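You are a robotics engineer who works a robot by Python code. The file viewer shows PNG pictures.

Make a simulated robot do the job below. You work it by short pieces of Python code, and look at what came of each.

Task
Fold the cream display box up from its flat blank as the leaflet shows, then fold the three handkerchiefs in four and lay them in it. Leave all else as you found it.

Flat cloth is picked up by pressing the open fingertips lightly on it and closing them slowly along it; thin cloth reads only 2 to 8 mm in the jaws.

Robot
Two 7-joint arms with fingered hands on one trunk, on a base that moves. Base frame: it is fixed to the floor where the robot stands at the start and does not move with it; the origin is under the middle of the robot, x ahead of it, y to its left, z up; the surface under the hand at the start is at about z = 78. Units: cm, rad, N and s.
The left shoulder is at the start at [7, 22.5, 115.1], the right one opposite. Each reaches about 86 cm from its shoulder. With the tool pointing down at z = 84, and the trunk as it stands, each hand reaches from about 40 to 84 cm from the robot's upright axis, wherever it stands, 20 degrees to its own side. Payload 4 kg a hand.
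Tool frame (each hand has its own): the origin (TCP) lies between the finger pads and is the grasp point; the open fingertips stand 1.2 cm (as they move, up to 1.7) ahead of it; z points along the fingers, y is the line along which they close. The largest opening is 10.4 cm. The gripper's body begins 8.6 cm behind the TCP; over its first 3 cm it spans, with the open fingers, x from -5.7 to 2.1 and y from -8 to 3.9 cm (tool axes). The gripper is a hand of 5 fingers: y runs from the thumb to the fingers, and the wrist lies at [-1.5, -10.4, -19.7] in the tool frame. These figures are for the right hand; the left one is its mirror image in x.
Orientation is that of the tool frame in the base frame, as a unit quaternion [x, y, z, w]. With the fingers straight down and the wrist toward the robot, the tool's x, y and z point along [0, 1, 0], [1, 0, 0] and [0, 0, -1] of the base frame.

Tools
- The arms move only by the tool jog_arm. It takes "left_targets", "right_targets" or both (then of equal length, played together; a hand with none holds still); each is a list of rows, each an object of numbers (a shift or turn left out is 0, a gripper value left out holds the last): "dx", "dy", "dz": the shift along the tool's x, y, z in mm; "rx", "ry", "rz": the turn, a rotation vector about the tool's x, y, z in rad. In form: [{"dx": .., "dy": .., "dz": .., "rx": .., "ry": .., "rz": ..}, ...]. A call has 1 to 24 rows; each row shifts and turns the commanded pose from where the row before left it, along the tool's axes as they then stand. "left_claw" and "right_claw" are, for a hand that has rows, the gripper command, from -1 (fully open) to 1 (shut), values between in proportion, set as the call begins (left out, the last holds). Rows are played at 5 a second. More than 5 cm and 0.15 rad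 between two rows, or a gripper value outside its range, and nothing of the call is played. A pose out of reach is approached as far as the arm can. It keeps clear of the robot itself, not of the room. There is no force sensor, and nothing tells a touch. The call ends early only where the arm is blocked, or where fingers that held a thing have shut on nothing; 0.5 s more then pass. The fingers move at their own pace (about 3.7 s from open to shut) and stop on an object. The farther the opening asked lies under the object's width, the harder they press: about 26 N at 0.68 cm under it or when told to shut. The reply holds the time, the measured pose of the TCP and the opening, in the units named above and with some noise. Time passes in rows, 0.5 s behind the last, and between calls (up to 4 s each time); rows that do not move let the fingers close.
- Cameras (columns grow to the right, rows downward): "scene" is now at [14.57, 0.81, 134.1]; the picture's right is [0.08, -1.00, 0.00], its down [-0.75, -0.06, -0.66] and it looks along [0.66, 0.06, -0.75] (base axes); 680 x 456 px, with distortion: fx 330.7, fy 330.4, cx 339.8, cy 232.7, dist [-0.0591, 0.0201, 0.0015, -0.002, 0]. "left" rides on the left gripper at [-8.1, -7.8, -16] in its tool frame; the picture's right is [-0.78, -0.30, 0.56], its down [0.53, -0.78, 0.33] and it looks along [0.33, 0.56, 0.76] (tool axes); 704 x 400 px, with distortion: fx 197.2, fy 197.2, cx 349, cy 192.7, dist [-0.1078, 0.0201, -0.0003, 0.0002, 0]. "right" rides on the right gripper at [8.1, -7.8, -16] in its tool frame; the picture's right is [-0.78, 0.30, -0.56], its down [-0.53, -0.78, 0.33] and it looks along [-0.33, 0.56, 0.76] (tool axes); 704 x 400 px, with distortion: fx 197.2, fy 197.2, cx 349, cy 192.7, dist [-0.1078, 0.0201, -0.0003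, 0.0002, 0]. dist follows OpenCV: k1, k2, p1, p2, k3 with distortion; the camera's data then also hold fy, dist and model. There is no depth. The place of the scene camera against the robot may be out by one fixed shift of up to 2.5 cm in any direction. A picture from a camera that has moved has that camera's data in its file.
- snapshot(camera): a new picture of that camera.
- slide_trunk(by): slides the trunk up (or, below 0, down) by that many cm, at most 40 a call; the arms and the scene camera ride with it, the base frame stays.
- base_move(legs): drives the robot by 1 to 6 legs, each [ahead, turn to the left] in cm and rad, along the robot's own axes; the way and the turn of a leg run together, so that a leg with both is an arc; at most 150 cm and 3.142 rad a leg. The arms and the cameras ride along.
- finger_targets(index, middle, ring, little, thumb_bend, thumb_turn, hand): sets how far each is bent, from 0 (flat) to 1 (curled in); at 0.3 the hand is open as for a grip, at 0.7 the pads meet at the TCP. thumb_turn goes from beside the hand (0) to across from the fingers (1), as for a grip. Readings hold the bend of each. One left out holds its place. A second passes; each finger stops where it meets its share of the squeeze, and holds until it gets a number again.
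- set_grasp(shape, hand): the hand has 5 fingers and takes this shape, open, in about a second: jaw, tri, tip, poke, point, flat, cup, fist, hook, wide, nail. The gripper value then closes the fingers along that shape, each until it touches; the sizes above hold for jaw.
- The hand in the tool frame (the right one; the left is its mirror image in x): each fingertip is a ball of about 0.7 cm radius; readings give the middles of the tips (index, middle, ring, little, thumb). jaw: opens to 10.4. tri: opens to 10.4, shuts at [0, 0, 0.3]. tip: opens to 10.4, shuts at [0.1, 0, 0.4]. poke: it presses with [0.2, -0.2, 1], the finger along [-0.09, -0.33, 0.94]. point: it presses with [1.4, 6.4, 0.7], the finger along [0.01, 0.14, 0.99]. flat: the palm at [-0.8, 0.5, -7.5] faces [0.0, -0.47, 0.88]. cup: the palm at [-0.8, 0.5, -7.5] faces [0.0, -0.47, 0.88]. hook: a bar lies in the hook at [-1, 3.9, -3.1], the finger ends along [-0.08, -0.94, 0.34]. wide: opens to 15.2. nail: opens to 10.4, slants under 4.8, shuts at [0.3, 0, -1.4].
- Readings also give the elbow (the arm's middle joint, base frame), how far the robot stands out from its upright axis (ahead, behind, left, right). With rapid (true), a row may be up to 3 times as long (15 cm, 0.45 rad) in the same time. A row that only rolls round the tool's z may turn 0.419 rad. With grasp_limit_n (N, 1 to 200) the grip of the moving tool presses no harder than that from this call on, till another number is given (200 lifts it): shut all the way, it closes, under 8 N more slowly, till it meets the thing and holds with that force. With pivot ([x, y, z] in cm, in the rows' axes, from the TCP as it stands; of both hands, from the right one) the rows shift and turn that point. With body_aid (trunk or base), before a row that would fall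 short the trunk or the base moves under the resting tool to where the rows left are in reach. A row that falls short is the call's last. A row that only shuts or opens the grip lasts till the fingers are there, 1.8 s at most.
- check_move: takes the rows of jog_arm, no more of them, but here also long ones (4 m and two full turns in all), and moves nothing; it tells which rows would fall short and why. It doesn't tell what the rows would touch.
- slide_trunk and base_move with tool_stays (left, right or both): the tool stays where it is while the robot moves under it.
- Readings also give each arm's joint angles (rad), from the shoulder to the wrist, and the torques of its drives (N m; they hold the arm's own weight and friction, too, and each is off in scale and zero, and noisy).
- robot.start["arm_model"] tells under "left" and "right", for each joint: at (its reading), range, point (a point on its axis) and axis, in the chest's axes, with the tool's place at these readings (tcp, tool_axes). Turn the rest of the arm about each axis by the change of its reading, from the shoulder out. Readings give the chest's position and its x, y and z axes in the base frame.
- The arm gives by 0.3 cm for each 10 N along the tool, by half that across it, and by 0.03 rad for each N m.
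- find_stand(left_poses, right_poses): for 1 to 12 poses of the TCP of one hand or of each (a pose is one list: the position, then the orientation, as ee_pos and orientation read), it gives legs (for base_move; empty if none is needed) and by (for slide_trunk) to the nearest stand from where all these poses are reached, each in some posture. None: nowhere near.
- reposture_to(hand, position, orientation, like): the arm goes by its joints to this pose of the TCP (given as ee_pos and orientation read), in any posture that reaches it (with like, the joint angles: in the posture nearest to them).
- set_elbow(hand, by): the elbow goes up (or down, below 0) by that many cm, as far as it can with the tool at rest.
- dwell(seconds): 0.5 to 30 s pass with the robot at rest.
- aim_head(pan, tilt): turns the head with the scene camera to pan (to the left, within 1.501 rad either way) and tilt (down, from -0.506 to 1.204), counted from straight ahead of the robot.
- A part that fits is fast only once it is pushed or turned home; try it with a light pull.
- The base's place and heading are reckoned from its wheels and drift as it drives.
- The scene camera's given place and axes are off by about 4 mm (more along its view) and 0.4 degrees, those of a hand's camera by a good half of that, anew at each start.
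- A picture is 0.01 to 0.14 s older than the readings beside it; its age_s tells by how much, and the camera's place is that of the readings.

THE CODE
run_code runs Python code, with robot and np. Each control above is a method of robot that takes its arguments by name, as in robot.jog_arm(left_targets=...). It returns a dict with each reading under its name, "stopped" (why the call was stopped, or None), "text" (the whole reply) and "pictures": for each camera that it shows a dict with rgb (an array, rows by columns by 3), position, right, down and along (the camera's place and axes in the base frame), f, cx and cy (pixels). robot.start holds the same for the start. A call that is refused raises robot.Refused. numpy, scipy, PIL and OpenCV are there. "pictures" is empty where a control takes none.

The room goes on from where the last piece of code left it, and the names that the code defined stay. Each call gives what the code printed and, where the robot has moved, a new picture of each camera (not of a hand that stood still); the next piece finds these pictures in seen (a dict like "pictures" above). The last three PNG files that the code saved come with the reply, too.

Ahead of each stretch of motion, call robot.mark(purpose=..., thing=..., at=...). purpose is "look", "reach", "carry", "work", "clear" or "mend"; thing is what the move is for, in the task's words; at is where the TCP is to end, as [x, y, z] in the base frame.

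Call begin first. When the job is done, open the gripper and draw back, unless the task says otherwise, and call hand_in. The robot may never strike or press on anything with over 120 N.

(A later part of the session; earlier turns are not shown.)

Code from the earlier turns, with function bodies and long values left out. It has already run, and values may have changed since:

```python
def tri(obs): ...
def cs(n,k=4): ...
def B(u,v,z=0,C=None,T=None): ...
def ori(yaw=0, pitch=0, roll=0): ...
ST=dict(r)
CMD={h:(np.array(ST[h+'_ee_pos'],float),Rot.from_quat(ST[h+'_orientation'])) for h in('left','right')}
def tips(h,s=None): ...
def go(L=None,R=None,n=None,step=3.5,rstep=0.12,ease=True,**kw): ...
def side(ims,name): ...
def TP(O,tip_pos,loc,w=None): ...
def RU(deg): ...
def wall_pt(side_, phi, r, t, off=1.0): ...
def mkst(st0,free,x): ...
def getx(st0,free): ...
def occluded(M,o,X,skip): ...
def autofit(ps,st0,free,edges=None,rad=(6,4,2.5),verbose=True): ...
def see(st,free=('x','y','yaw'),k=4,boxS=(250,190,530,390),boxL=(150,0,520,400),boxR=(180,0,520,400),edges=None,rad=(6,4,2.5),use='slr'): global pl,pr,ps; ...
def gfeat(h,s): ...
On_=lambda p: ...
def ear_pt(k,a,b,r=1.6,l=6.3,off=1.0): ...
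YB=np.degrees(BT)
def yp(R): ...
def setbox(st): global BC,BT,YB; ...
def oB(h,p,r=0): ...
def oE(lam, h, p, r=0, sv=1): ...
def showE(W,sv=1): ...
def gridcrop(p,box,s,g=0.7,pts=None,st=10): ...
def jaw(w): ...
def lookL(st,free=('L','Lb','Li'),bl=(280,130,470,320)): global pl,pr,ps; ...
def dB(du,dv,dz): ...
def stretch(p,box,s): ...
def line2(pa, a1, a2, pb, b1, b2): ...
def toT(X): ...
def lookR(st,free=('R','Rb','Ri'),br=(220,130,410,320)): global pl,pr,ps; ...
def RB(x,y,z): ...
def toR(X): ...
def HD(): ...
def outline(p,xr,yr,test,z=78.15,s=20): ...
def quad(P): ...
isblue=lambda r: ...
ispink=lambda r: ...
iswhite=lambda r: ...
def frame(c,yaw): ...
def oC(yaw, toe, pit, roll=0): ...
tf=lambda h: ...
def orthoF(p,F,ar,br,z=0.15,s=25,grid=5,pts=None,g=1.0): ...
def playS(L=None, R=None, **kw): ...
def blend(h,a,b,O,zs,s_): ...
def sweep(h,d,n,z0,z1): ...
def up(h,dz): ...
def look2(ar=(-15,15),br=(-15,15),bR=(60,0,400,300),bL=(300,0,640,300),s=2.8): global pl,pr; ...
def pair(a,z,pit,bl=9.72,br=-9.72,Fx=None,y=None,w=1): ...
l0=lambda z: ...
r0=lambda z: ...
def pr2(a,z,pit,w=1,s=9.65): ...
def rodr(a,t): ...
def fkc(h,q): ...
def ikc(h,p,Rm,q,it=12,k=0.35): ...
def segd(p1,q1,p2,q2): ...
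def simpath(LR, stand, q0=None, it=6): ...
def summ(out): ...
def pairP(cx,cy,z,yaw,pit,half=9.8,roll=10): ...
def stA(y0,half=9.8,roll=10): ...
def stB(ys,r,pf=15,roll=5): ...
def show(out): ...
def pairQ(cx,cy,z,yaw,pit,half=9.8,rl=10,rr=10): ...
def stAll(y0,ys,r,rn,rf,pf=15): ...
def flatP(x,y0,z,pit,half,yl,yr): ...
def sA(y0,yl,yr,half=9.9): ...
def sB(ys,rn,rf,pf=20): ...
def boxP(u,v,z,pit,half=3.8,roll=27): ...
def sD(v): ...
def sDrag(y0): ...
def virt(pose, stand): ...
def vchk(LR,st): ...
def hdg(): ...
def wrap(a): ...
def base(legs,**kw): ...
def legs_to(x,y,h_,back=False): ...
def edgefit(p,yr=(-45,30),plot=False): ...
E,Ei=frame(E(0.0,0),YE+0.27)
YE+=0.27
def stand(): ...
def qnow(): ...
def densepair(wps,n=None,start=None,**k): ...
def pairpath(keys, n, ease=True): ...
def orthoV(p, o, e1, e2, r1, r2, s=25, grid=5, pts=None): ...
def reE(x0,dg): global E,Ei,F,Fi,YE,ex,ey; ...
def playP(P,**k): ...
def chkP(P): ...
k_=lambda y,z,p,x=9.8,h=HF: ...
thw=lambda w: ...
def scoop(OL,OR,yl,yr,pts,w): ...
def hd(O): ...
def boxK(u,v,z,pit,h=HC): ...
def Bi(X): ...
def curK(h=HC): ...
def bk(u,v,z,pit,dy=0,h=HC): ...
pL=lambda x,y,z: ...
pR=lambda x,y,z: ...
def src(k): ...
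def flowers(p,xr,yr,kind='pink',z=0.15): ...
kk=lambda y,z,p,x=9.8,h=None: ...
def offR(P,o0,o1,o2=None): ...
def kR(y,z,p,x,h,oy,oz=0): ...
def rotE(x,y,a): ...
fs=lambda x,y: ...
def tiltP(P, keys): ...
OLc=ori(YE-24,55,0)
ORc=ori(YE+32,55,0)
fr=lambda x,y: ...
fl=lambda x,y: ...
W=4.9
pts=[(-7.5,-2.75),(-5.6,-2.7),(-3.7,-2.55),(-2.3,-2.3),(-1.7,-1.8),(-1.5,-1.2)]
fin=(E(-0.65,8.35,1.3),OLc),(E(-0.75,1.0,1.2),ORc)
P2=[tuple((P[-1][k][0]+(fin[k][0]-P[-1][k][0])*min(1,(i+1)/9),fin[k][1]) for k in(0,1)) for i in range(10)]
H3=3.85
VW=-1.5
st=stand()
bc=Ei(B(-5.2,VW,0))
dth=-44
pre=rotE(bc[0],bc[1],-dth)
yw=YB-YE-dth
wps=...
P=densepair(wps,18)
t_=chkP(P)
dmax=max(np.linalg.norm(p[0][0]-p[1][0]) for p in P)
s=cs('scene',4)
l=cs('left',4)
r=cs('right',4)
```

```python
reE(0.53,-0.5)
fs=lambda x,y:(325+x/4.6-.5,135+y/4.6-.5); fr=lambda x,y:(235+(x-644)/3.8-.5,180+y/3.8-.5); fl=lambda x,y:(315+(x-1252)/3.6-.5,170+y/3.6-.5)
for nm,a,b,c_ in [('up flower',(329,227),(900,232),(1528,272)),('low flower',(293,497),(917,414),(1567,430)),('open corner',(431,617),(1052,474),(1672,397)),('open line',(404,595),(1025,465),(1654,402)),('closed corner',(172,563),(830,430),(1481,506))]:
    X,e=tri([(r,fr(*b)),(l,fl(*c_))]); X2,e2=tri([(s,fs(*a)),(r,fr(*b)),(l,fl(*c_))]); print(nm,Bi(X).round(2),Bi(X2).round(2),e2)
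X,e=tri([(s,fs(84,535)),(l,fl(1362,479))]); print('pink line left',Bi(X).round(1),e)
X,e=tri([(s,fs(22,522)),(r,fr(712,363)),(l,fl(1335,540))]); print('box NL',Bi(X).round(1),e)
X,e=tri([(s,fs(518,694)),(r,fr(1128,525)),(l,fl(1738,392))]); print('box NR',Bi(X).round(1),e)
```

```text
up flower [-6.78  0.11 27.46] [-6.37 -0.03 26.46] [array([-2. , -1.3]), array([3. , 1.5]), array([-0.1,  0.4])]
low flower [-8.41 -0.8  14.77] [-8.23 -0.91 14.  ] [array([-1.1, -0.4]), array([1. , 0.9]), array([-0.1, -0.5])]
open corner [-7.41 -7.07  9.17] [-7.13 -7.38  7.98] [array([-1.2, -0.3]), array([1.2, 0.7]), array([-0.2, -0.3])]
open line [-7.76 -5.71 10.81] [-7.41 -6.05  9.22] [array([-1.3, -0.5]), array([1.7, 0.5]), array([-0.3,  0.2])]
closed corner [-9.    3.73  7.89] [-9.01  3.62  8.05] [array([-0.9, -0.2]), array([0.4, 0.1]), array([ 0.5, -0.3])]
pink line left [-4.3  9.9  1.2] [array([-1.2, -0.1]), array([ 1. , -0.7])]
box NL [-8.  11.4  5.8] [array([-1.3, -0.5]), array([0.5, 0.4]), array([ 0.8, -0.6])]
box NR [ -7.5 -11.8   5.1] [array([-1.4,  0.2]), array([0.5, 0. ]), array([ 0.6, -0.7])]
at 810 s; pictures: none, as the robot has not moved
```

```python
c,yw,hh=curK(); VW=0.0; H3=3.88
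Pa=pairpath([(c[0],c[1],c[2],yw,8,hh,27,29),bk(-4.1,VW,29.6,7,-2,H3),bk(-4.0,VW,27.5,6,-4,H3),bk(-4.0,VW,25.2,5,-4,H3),bk(-2.9,VW,23.7,3,-4,H3),bk(-0.5,VW,21.4,1,-3,H3),bk(2.6,VW,18.0,1,-2,H3)],15)
print([Bi((p[0][0]+p[1][0])/2).round(1)[[0,2]] for p in Pa])
t_=chkP(Pa); print(t_)
if t_.startswith('every'):
    robot.mark(purpose='work',thing='white handkerchief',at=[float(x) for x in B(7.8,-3.9,11)])
    playP(Pa)
    s=cs('scene',4);l=cs('left',4);r=cs('right',4)
    side([gridcrop(s,(325,150,465,300),5,1,st=10),gridcrop(r,(215,180,395,380),3.3,0.9,st=10),gridcrop(l,(305,180,485,380),3.3,0.9,st=10)],'b.png')
    side([orthoF(p,B,(-12,12),(-13,13),z=1.7,s=22,grid=2) for p in(s,l,r)],'a.png')
```

```text
[array([-5.2, 30.7]), array([-4.3, 30.1]), array([-4.1, 29. ]), array([-4. , 27.8]), array([-4. , 26.5]), array([-4. , 25.3]), array([-3.4, 24.2]), array([-2.5, 23.3]), array([-1.7, 22.5]), array([-0.7, 21.6]), array([ 0.1, 20.8]), array([ 1. , 19.9]), array([ 1.8, 18.9]), array([ 2.4, 18.3]), array([ 2.6, 18. ])]
every row is in reach
left pos [45.45 11.48 96.09] err [ 0.04 -0.14  0.09] rot err [-0.001  0.002  0.001] w 0.0 tri bend [0.7, 0.72, 1.0, 1.0, 0.7, 1.0]
   q [1.922, -0.003, -2.55, 1.232, 0.229, 0.213, 2.712] tq [18.61, 1.45, 4.29, -4.76, 0.31, -0.24, 0.15] elbow [14.9, 35.5, 130.9]
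right pos [43.64  4.05 96.01] err [ 0.04 -0.02  0.01] rot err [-0.     0.001 -0.006] w 0.0 tri bend [0.7, 0.71, 1.0, 1.0, 0.7, 1.0]
   q [0.466, 0.257, -0.262, 1.934, 0.222, -1.508, 0.984] tq [16.34, 3.07, 1.89, 4.79, -0.38, 0.88, -0.19] elbow [10.7, -18.3, 93.3]
at 819 s; pictures: scene, right, left, b.png, a.png
```

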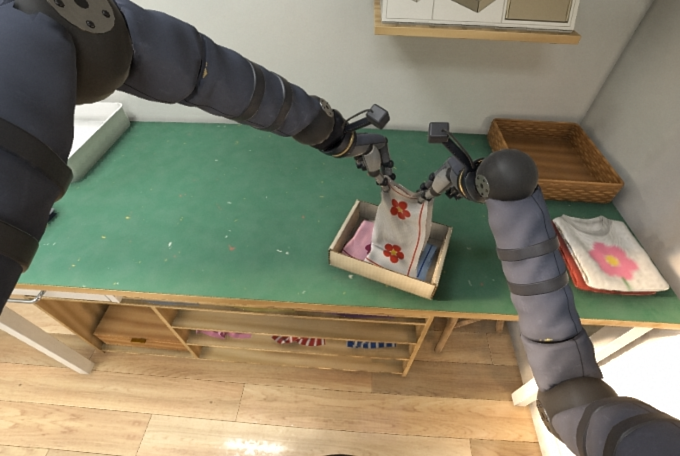

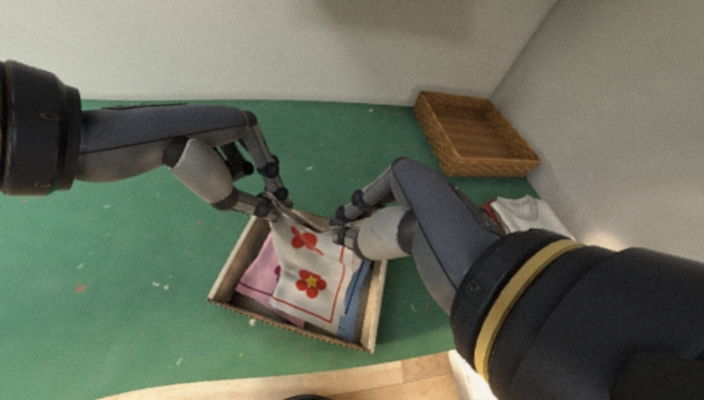

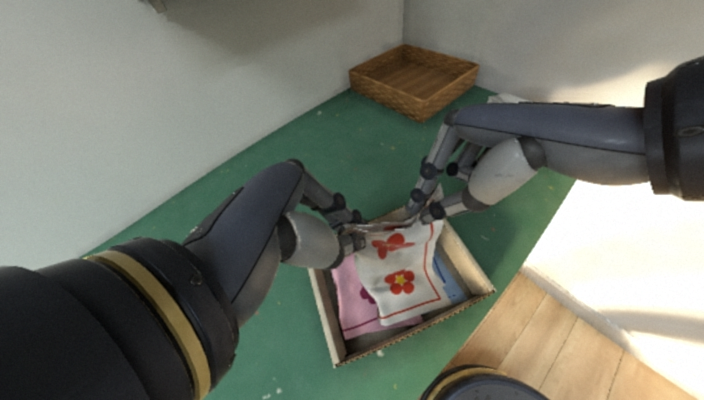

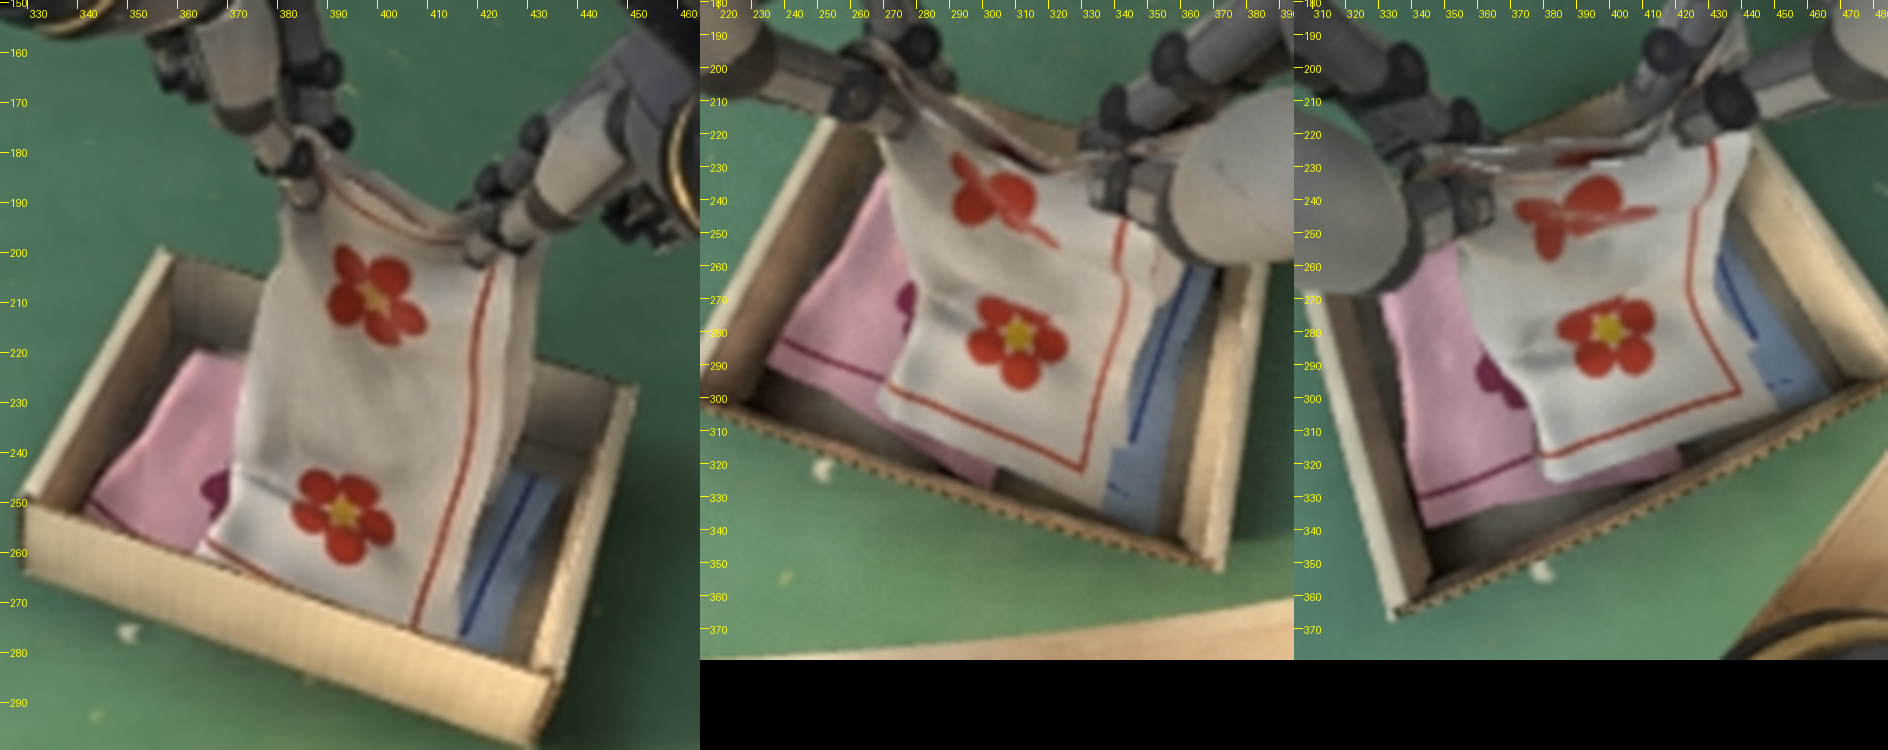

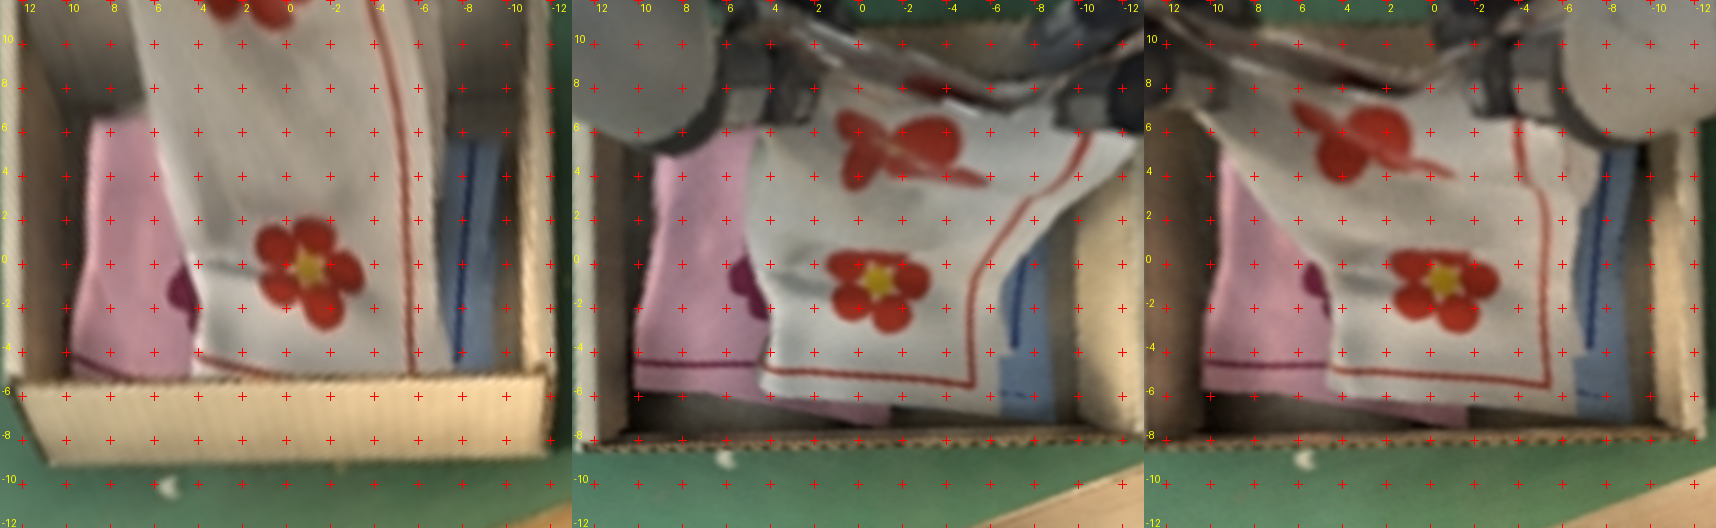

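```python
Pa=pairpath([bk(2.6,VW,18.0,1,-2,H3),bk(5.6,-0.8,14.5,2,-3,H3),bk(7.9,-1.4,11.4,4,-4,H3)],6)
Pb=pairpath([bk(7.9,-1.4,11.4,4,-4,H3),bk(5.2,-1.4,10.7,8,-4,H3),bk(1.6,-1.3,9.1,14,-4,H3),bk(-1.0,-1.2,7.1,19,-4,H3),bk(-2.5,-1.2,5.9,20,-4,H3)],10)
t_=chkP(Pa+Pb); print(t_)
if t_.startswith('every'):
    playP(Pa+Pb)
    print(np.array([Bi(t) for t in tips('left')]).round(1),np.array([Bi(t) for t in tips('right')]).round(1))
    s=cs('scene',4);l=cs('left',4);r=cs('right',4)
    side([gridcrop(s,(325,180,460,300),4.4,1,st=10),gridcrop(r,(220,150,400,330),3.6,0.9,st=10),gridcrop(l,(310,150,490,330),3.6,0.9,st=10)],'b.png')
    side([orthoF(p,B,(-12,12),(-13,13),z=2.2,s=22,grid=2) for p in(s,l,r)],'a.png')
```

```text
every row is in reach
left pos [40.3  11.34 83.87] err [-0.   -0.08 -0.03] rot err [0.001 0.005 0.005] w 0.0 tri bend [0.7, 0.72, 1.0, 1.0, 0.7, 1.0]
   q [1.325, 0.356, -2.012, 1.431, -0.354, -0.251, 2.382] tq [16.57, -0.38, 7.73, 0.76, -0.25, -0.31, 0.07] elbow [11.5, 46.01, 112.6]
right pos [38.27  3.89 83.91] err [ 0.04 -0.05  0.01] rot err [ 0.001 -0.004  0.003] w 0.0 tri bend [0.7, 0.71, 1.0, 1.0, 0.7, 1.0]
   q [-0.019, 0.227, -0.354, 1.967, -0.33, -0.878, 1.124] tq [10.05, 1.59, 1.11, 6.49, -0.65, 0.88, -0.23] elbow [-4.1, -20.3, 88.8]
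[[-2.2  1.5  6.1]
 [-1.9  3.2  5.2]
 [-3.9  7.9 10.2]
 [-3.9  9.2 10. ]
 [-3.   2.3  5.3]] [[ -2.4  -4.1   6.1]
 [ -2.4  -5.7   5.1]
 [ -5.  -10.3  10. ]
 [ -5.1 -11.6   9.9]
 [ -3.3  -4.9   5.2]]
at 826 s; pictures: scene, right, left, b.png, a.png
```

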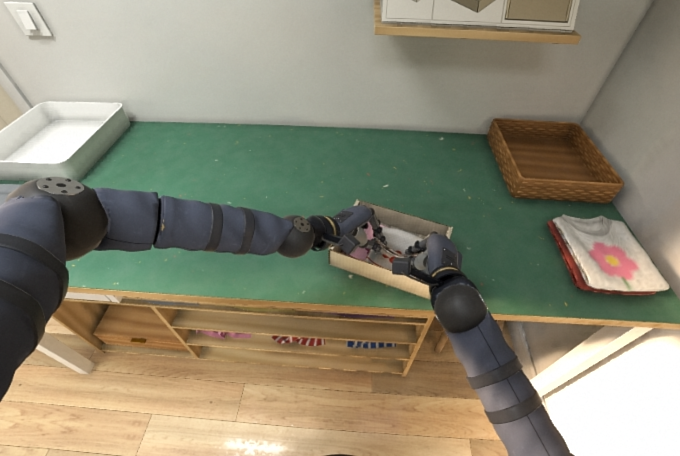

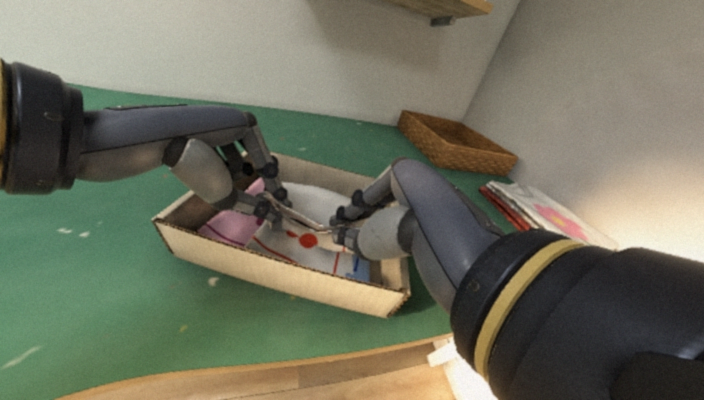

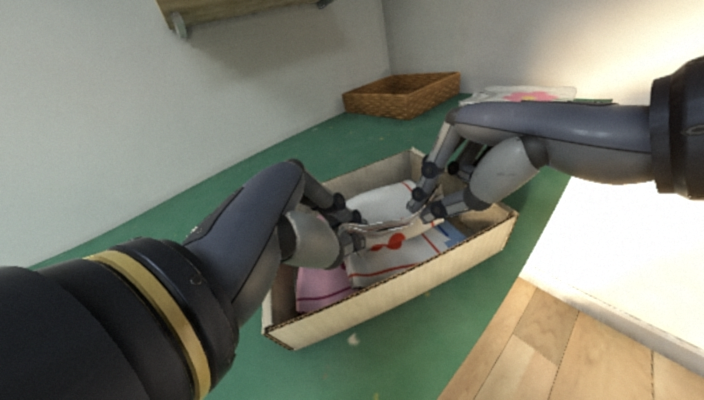

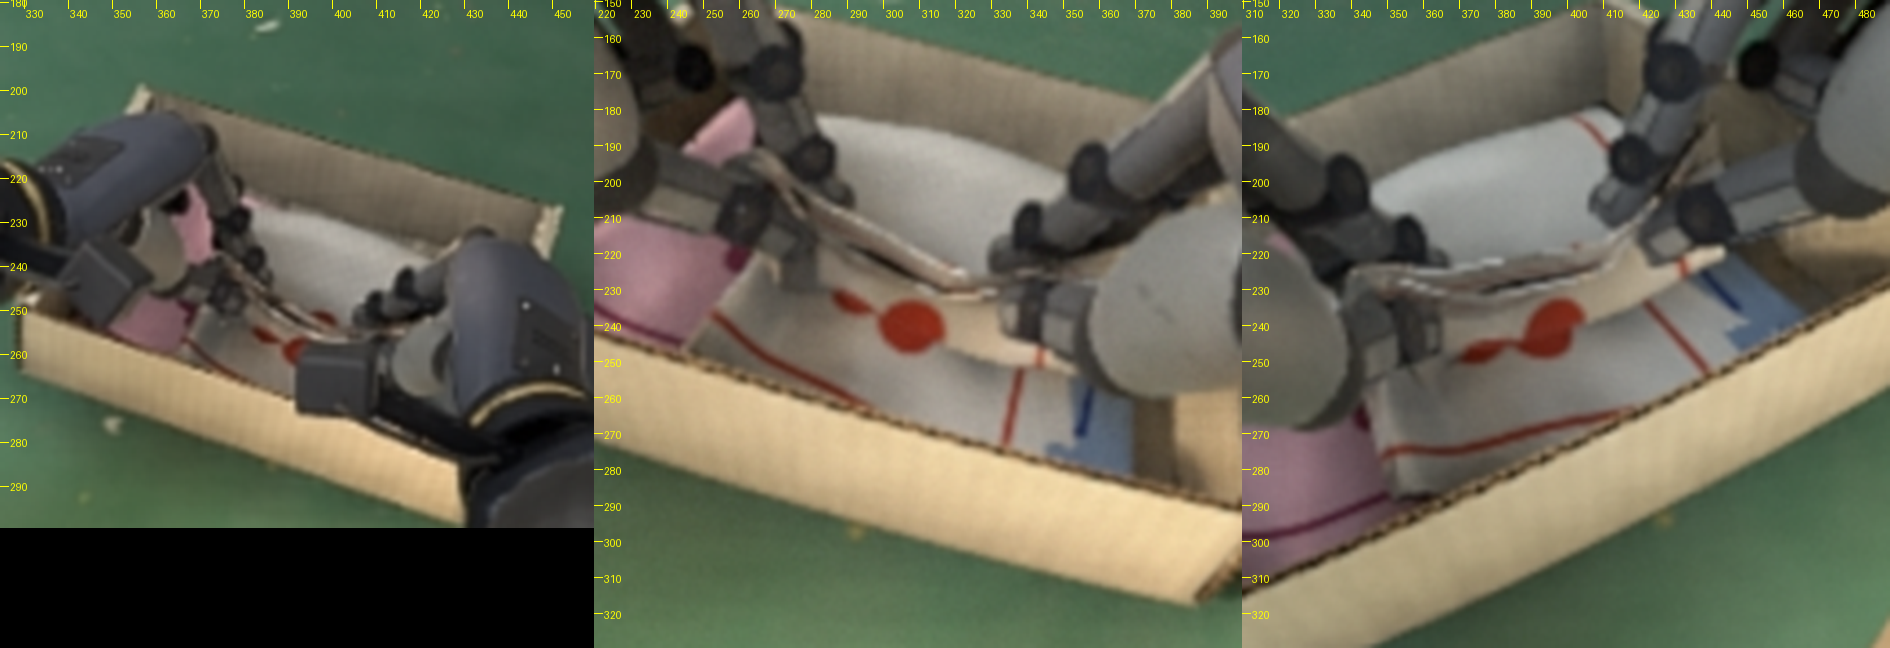

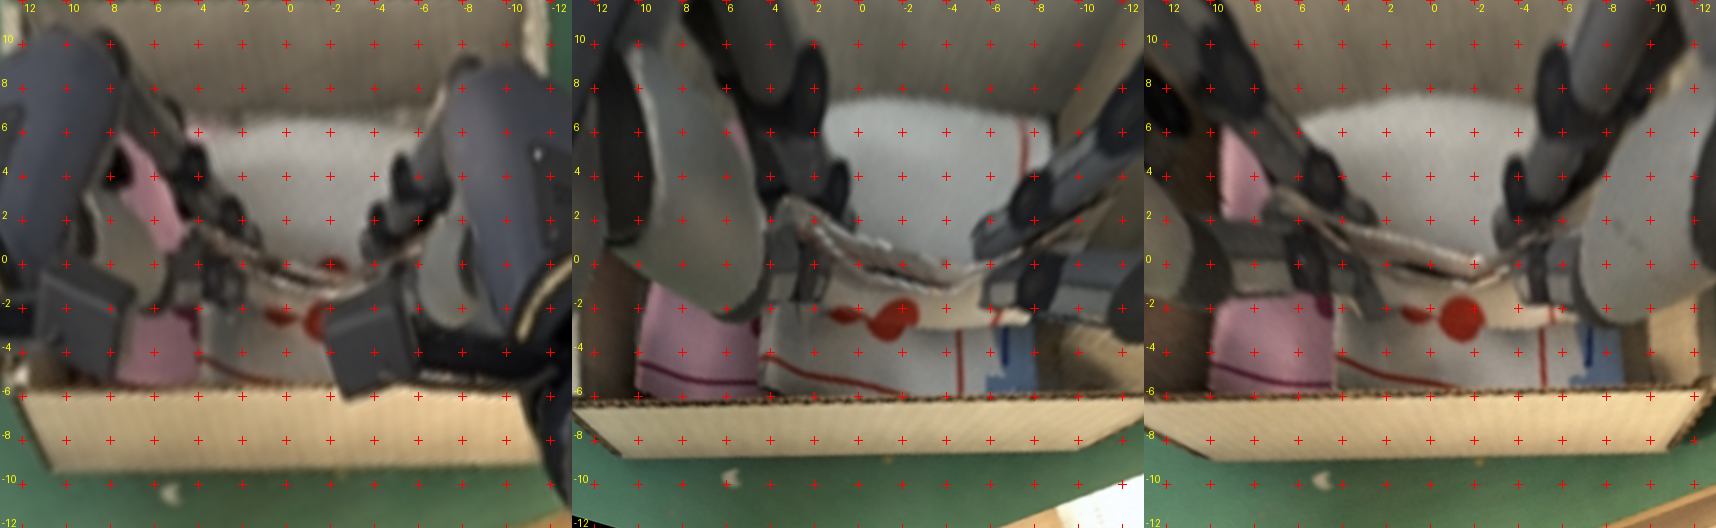

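```python
P5=[pairQ(*bk(u_,-1.2,z_,p_,-5,H3)) for u_,z_,p_ in((-2.9,5.85,20.5),(-3.5,5.75,21),(-3.95,5.7,22))]
P6=[pairQ(*bk(u_,-1.2,z_,p_,-5,H3+d_)) for u_,z_,p_,d_ in((-4.05,5.8,22,0),(-4.1,6.05,21,0),(-4.25,6.35,20,0),(-4.7,6.75,20,.05),(-5.5,7.3,20,.1))]
P6+=pairpath([bk(-5.5,-1.2,7.3,20,-5,H3+.1),bk(-7.2,-1.2,9.3,18,-3,4.4),bk(-8,-0.5,15,8,0,7)],6)
t_=chkP(P5+P6); print(t_)
if t_.startswith('every'):
    playP(P5,quiet=True)
    robot.mark(purpose='clear',thing='white handkerchief',at=[float(x) for x in P6[-1][1][0]])
    playP(P6,lc=1-2.4/5.2,rc=1-2.4/5.2)
    s=cs('scene',4);l=cs('left',4);r=cs('right',4)
    side([orthoF(p,B,(-12,12),(-13,13),z=2.5,s=22,grid=2) for p in(s,l,r)],'a.png')
    side([gridcrop(s,(325,180,460,300),4.4,1,st=10),gridcrop(r,(220,140,400,320),3.6,0.9,st=10),gridcrop(l,(320,130,500,310),3.6,0.9,st=10)],'b.png')
```

```text
every row is in reach
left pos [35.41 16.2  93.04] err [-0.   -0.12  0.04] rot err [-0.004 -0.001  0.003] w 2.54 tri bend [0.6, 0.6, 0.95, 0.96, 0.6, 1.0]
   q [1.841, 0.419, -2.351, 1.794, 0.134, -0.262, 2.396] tq [16.55, -0.79, 6.47, -1.39, -0.11, -0.1, 0.09] elbow [10.6, 48.2, 127.9]
right pos [32.63  2.61 93.02] err [0.   0.01 0.02] rot err [0.001 0.001 0.003] w 2.46 tri bend [0.61, 0.61, 0.95, 0.96, 0.61, 1.0]
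   q [0.084, 0.344, -0.309, 2.32, 0.065, -1.4, 1.037] tq [10.27, 2.68, 1.72, 5.47, -0.48, 0.83, -0.23] elbow [-0.1, -23.3, 90.1]
at 829 s; pictures: scene, right, left, a.png, b.png
```

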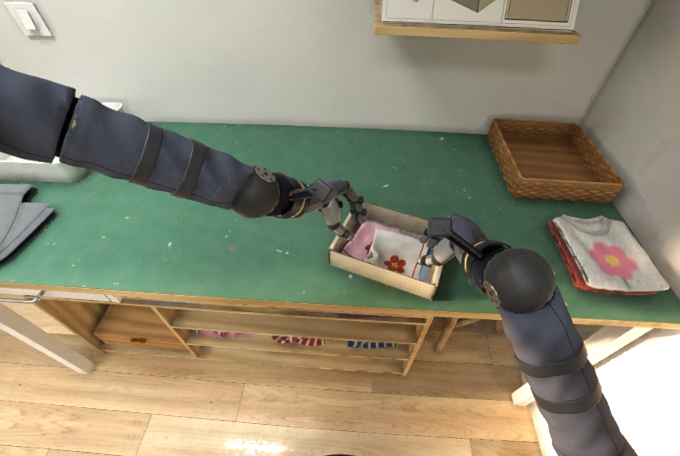

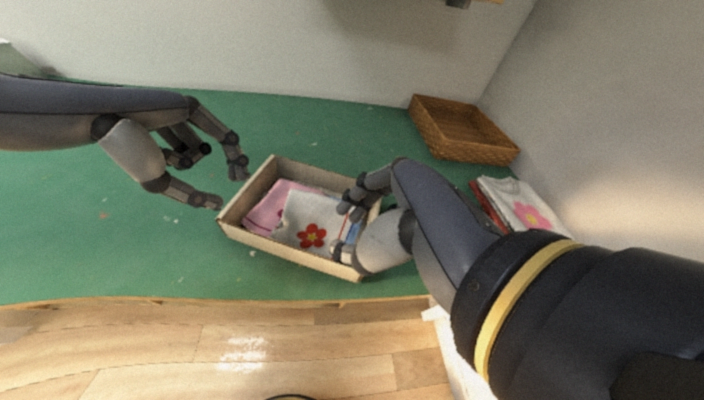

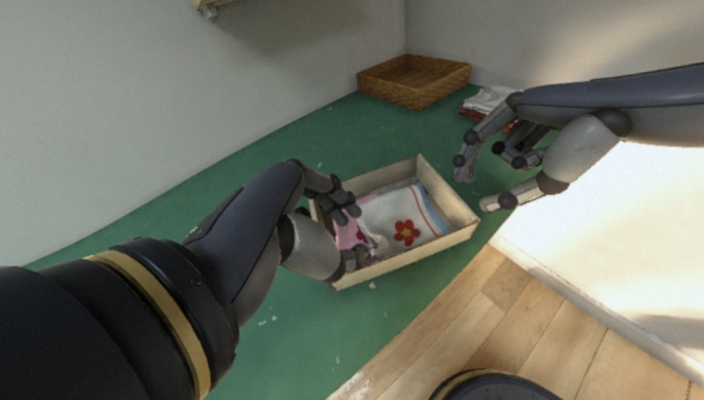

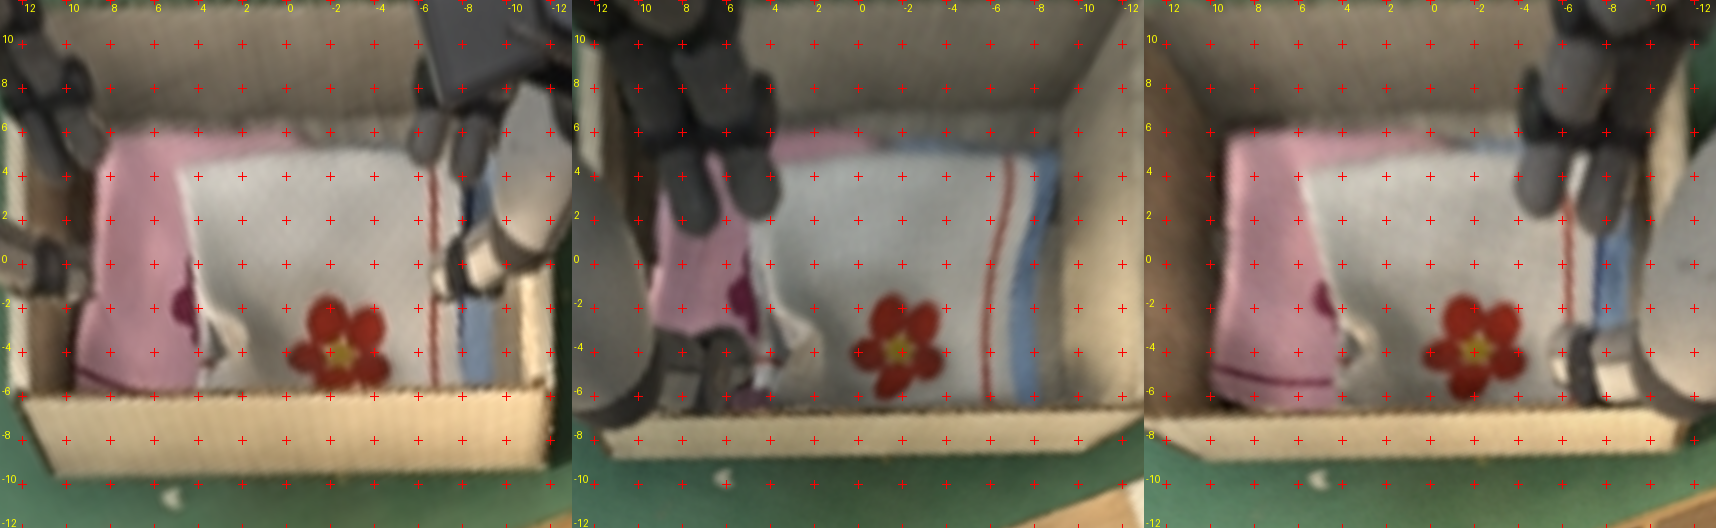

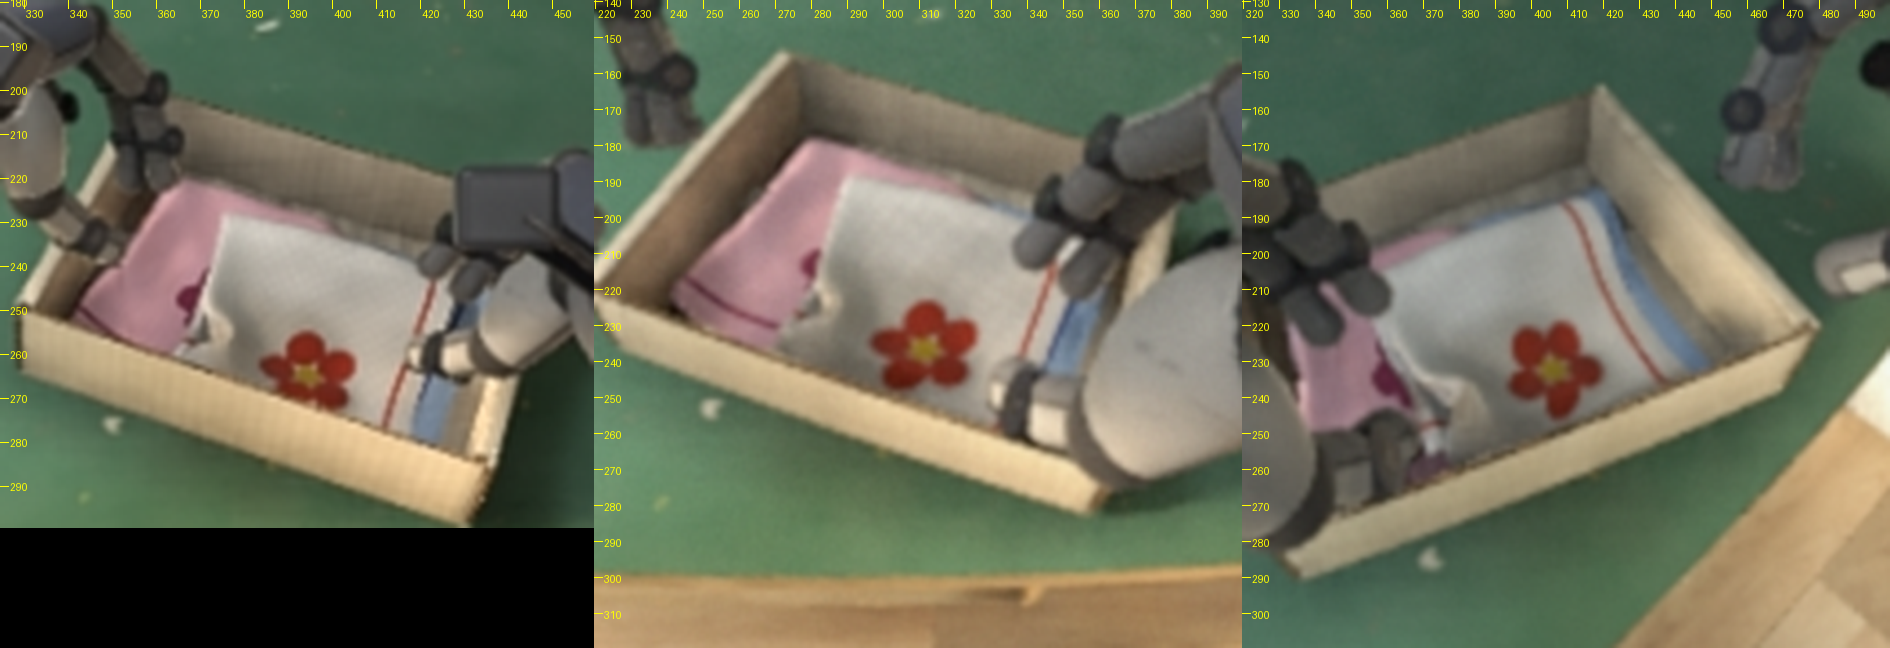

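```python
P=pairpath([bk(-8,-0.5,15,8,0,7),bk(1.5,-1.2,11,-14,0,6.0)],6)
t_=chkP(P); print(t_)
if t_.startswith('every'):
    robot.mark(purpose='mend',thing='white handkerchief',at=[float(x) for x in P[-1][1][0]])
    playP(P)
    s=cs('scene',6);l=cs('left',6);r=cs('right',6)
    print(Bi(l['position']),Bi(r['position']))
    side([orthoF(p,B,(-12,10),(-13,13),z=2.5,s=22,grid=2,g=0.8) for p in(s,l,r)],'a.png')
    side([gridcrop(r,(190,210,400,400),4.3,0.8,st=10),gridcrop(l,(320,200,530,400),4.2,0.8,st=10)],'b.png')
```

```text
every row is in reach
left pos [44.37 12.59 89.03] err [-0.01 -0.17  0.03] rot err [ 0.     0.002 -0.003] w 2.54 tri bend [0.6, 0.6, 0.95, 0.96, 0.6, 1.0]
   q [1.304, 0.155, -1.508, 0.967, 1.562, -0.895, 0.524] tq [18.68, -0.8, 6.95, 1.54, 0.34, 0.61, 0.1] elbow [14.2, 39.8, 112.5]
right pos [42.05  1.   89.05] err [ 0.06 -0.01  0.05] rot err [-0.001 -0.005  0.002] w 2.46 tri bend [0.61, 0.61, 0.95, 0.96, 0.61, 1.0]
   q [0.407, 0.316, -0.182, 1.794, 0.457, -1.517, 0.925] tq [15.33, 4.08, 2.04, 5.42, -0.29, 0.83, -0.16] elbow [9.3, -20.6, 92.9]
[-1.50585216  4.49523849 30.06148811] [-1.87162934 -8.00588503 30.53677117]
at 832 s; pictures: scene, right, left, a.png, b.png
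```

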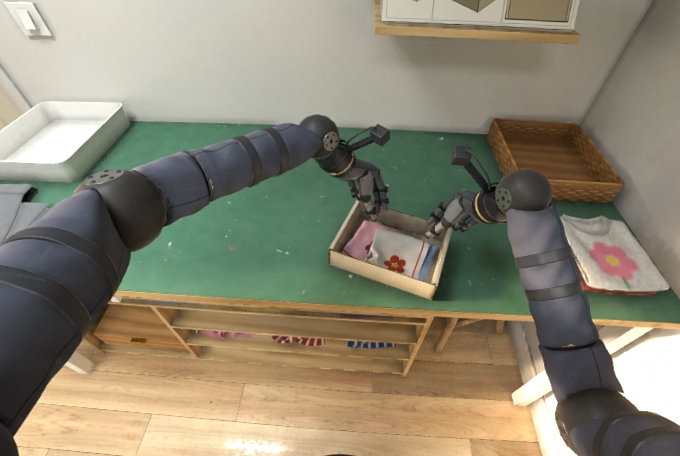

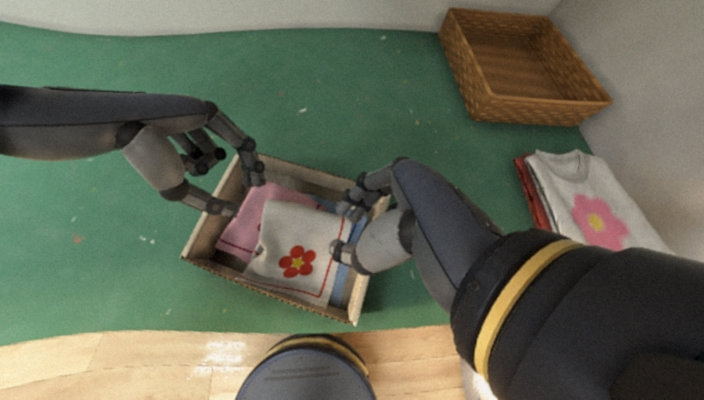

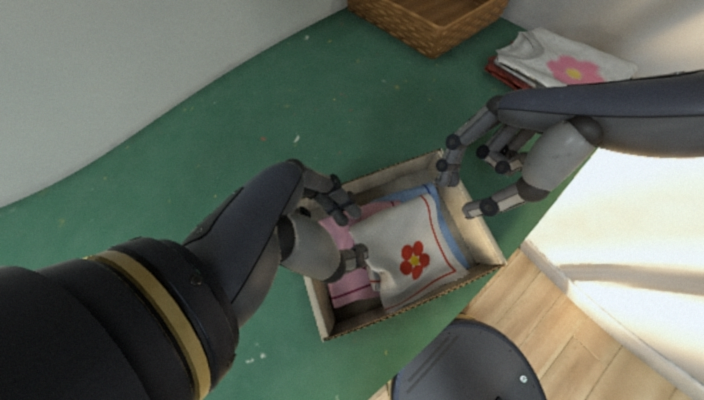

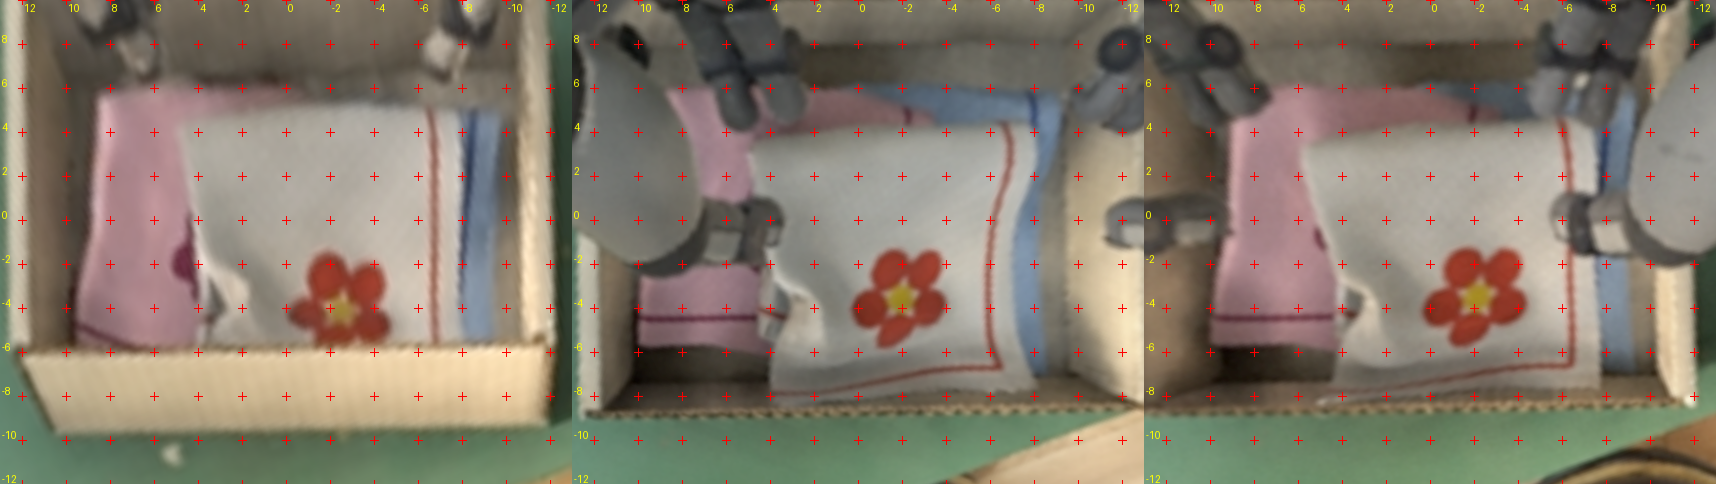

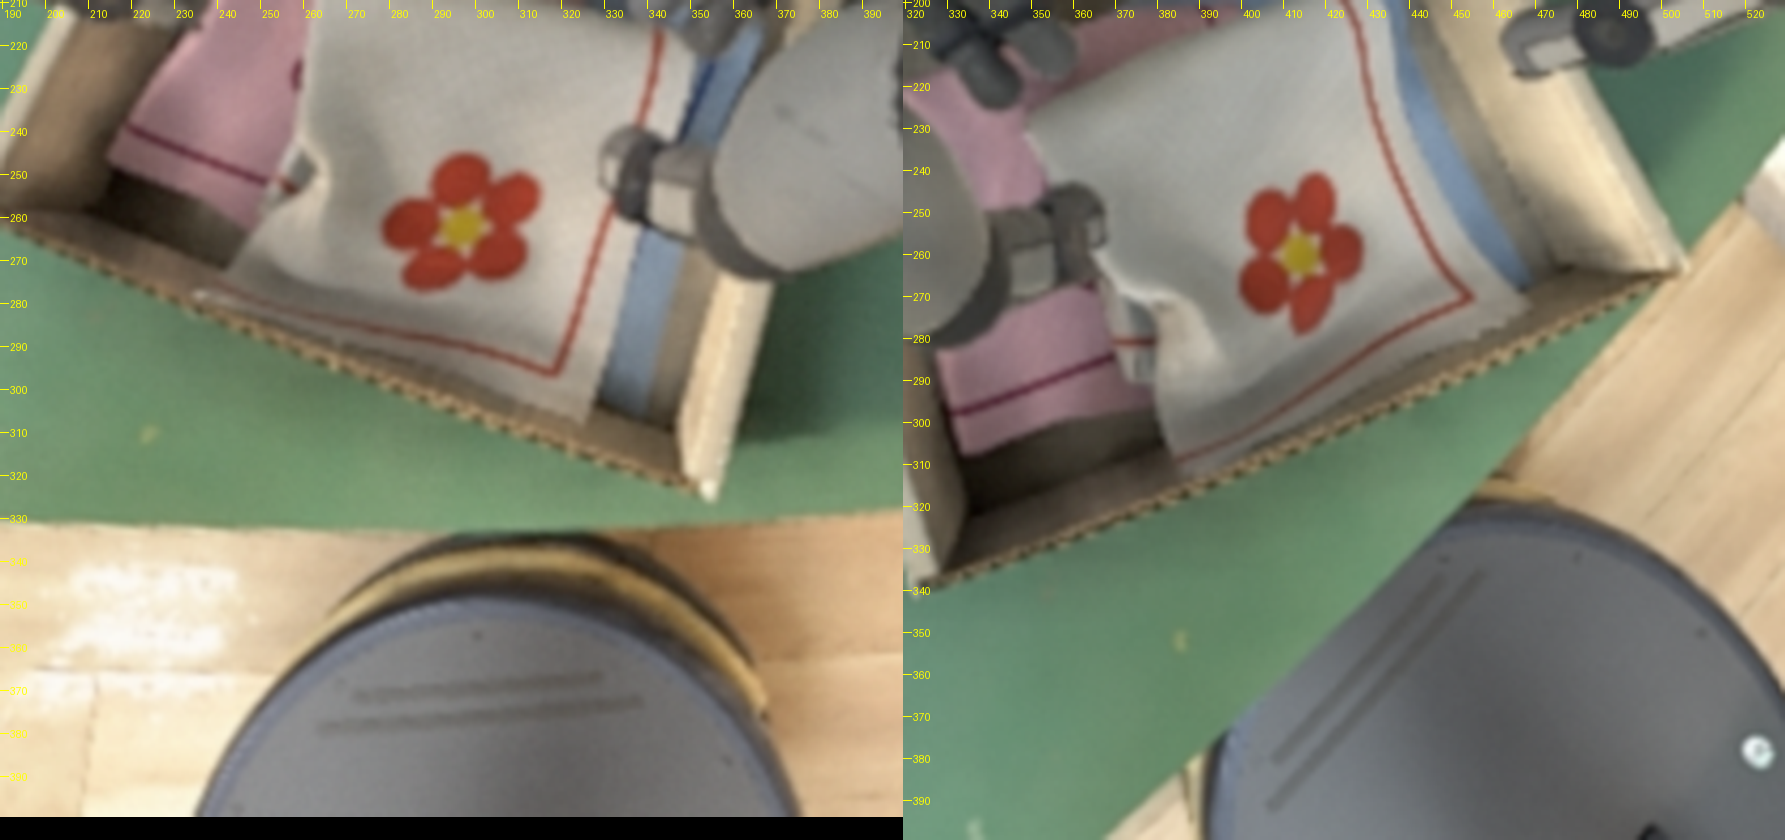

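```python
fr=lambda x,y:(190+x/4.3-.5,210+y/4.3-.5); fl=lambda x,y:(320+(x-903)/4.2-.5,200+y/4.2-.5)
for nm,a,b in [('open corner',(582,424),(1532,305)),('open line',(555,374),(1472,297)),('closed corner',(193,295),(1185,478)),('flower',(463,228),(1299,254)),('kink',(322,172),(1160,300)),('low line',(281,185),(1112,341)),('pink corner',(106,158),(960,457)),('rim NL',(0,228),(918,592)),('rim NR',(712,498),(1688,268))]:
    X,e=tri([(r,fr(*a)),(l,fl(*b))]); print(nm,Bi(X).round(2),e)
side([gridcrop(r,(230,170,380,260),6,0.9,st=10),gridcrop(l,(330,165,480,255),6,0.9,st=10)],'b.png')
```

```text
open corner [-7.39 -7.67  3.66] [array([ 0.1, -0.3]), array([0.2, 0.3])]
open line [-6.61 -6.42  2.74] [array([-0.1,  0.3]), array([-0.1, -0.3])]
closed corner [-7.76  3.91  5.12] [array([0., 0.]), array([0., 0.])]
flower [-3.58 -2.05  2.  ] [array([-0.1,  0.1]), array([-0. , -0.1])]
kink [-3.39  2.72  2.8 ] [array([ 0.2, -0.4]), array([0.2, 0.4])]
low line [-4.28  4.54  1.06] [array([ 0.5, -0.9]), array([0.4, 1.1])]
pink corner [-5.69 10.11  2.27] [array([-0.2,  0.3]), array([-0.1, -0.4])]
rim NL [-9.01 12.53  2.21] [array([-0.,  0.]), array([-0., -0.])]
rim NR [ -7.72 -11.54   5.61] [array([-0.1,  0.3]), array([-0.1, -0.3])]
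at 832 s; pictures: b.png
```

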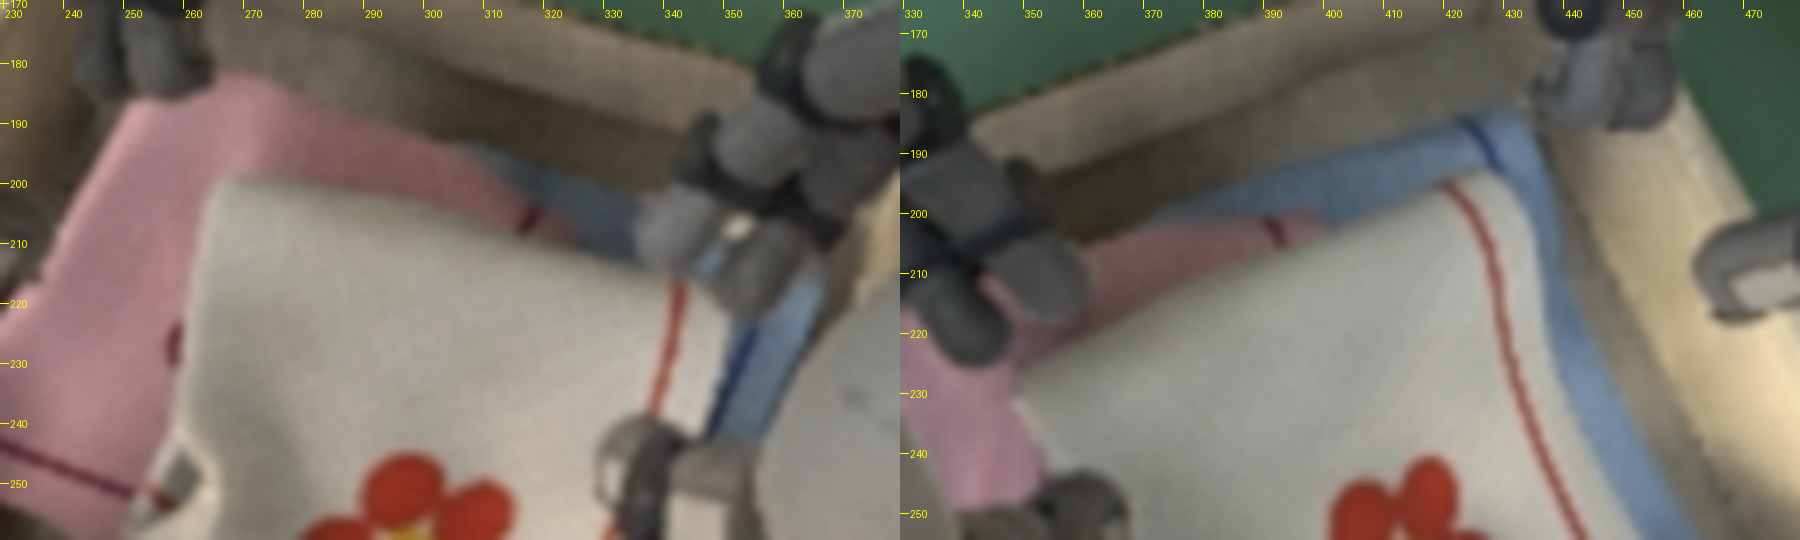

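```python
fm=np.array(ST['left_fingertips']); print(fm)
OS=ori(YB-4,-20,-14); tipL=fm[:2].mean(0)
sL=lambda u,v,z:TP(OS,B(u,v,z),tipL)
p=sL(-1.6,2.0,2.2); print(np.array([Bi(p[0]+p[1].apply(t)) for t in fm]).round(2),'cam',Bi(p[0]+p[1].apply([-8.1,-7.8,-16])).round(1))
p=sL(3.2,2.0,2.2); print('cam end',Bi(p[0]+p[1].apply([-8.1,-7.8,-16])).round(1))
print(np.array([Bi(t) for t in tips('right')]).round(1),[Bi(CMD['right'][0]+CMD['right'][1].apply(t)).round(1) for t in([2.4,-4,-6],[2.4,-5,-9],[2.4,-5,-13],[8.1,-7.8,-16])])
```

```text
[[-0.93  1.91  0.34]
 [ 0.91  2.02  0.45]
 [ 2.53 -0.62 -5.66]
 [ 3.59 -0.76 -6.3 ]
 [-0.01 -1.98  0.28]]
[[-1.62  1.12  2.48]
 [-1.58  2.88  1.92]
 [-1.95  5.96  8.03]
 [-1.88  7.14  8.42]
 [-5.26  2.28  3.65]] cam [-4.9 -1.7 22.3]
cam end [-0.1 -1.7 22.3]
[[  3.4  -6.1  10.7]
 [  3.2  -7.8   9.8]
 [  1.7 -12.1  14.8]
 [  1.7 -13.4  14.7]
 [ -0.5  -7.   11.3]] [array([-0.8, -8. , 18.2]), array([-1.2, -9.5, 21. ]), array([ -0.3, -11.4,  24.4]), array([-1.7, -7.9, 30.3])]
at 832 s; pictures: none, as the robot has not moved
```

```python
sL=lambda u,v,z:TP(OS,B(u,v,z),fm[1])
robot.mark(purpose='mend',thing='white handkerchief',at=[float(x) for x in sL(0.4,2.6,2.0)[0]])
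go(L=[sL(-1.2,2.8,6.0),sL(-1.7,2.6,3.2),sL(-1.7,2.6,1.95)+(4,)],n=8)
print(np.array([Bi(t) for t in tips('left')]).round(2))
r0=cs('right',3)
go(L=[sL(0.4,2.6,1.95)],n=5)
print(np.array([Bi(t) for t in tips('left')]).round(2))
s=cs('scene',4);l=cs('left',4);r=cs('right',4)
side([orthoF(p,B,(-10,10),(-11,12),z=2.2,s=25,grid=2,g=0.8) for p in(r0,r,l)],'a.png')
```

```text
left pos [39.02 10.81 81.33] err [ 0.03 -0.14  0.07] rot err [-0.004 -0.    -0.001] w 2.54 tri bend [0.6, 0.61, 0.95, 0.96, 0.6, 1.0]
   q [1.272, 0.072, -1.682, 1.007, 1.419, -0.935, 0.599] tq [17.84, -1.38, 6.25, 1.61, 0.01, 0.54, 0.16] elbow [14.5, 37.0, 111.1]
[[-1.68  0.71  2.58]
 [-1.76  2.48  2.08]
 [-2.02  5.57  8.11]
 [-1.94  6.75  8.5 ]
 [-5.32  1.88  3.75]]
left pos [41.06 10.37 81.24] err [ 0.01 -0.16 -0.02] rot err [-0.005 -0.001  0.   ] w 2.51 tri bend [0.61, 0.61, 0.95, 0.96, 0.6, 1.0]
   q [1.258, -0.005, -1.649, 0.845, 1.459, -0.948, 0.49] tq [17.72, -2.16, 6.02, 1.32, 0.14, 0.58, 0.15] elbow [14.9, 34.5, 110.8]
[[ 0.41  0.68  2.5 ]
 [ 0.33  2.45  1.99]
 [ 0.06  5.56  8.02]
 [ 0.13  6.74  8.41]
 [-3.23  1.85  3.66]]
at 836 s; pictures: scene, left, a.png
```

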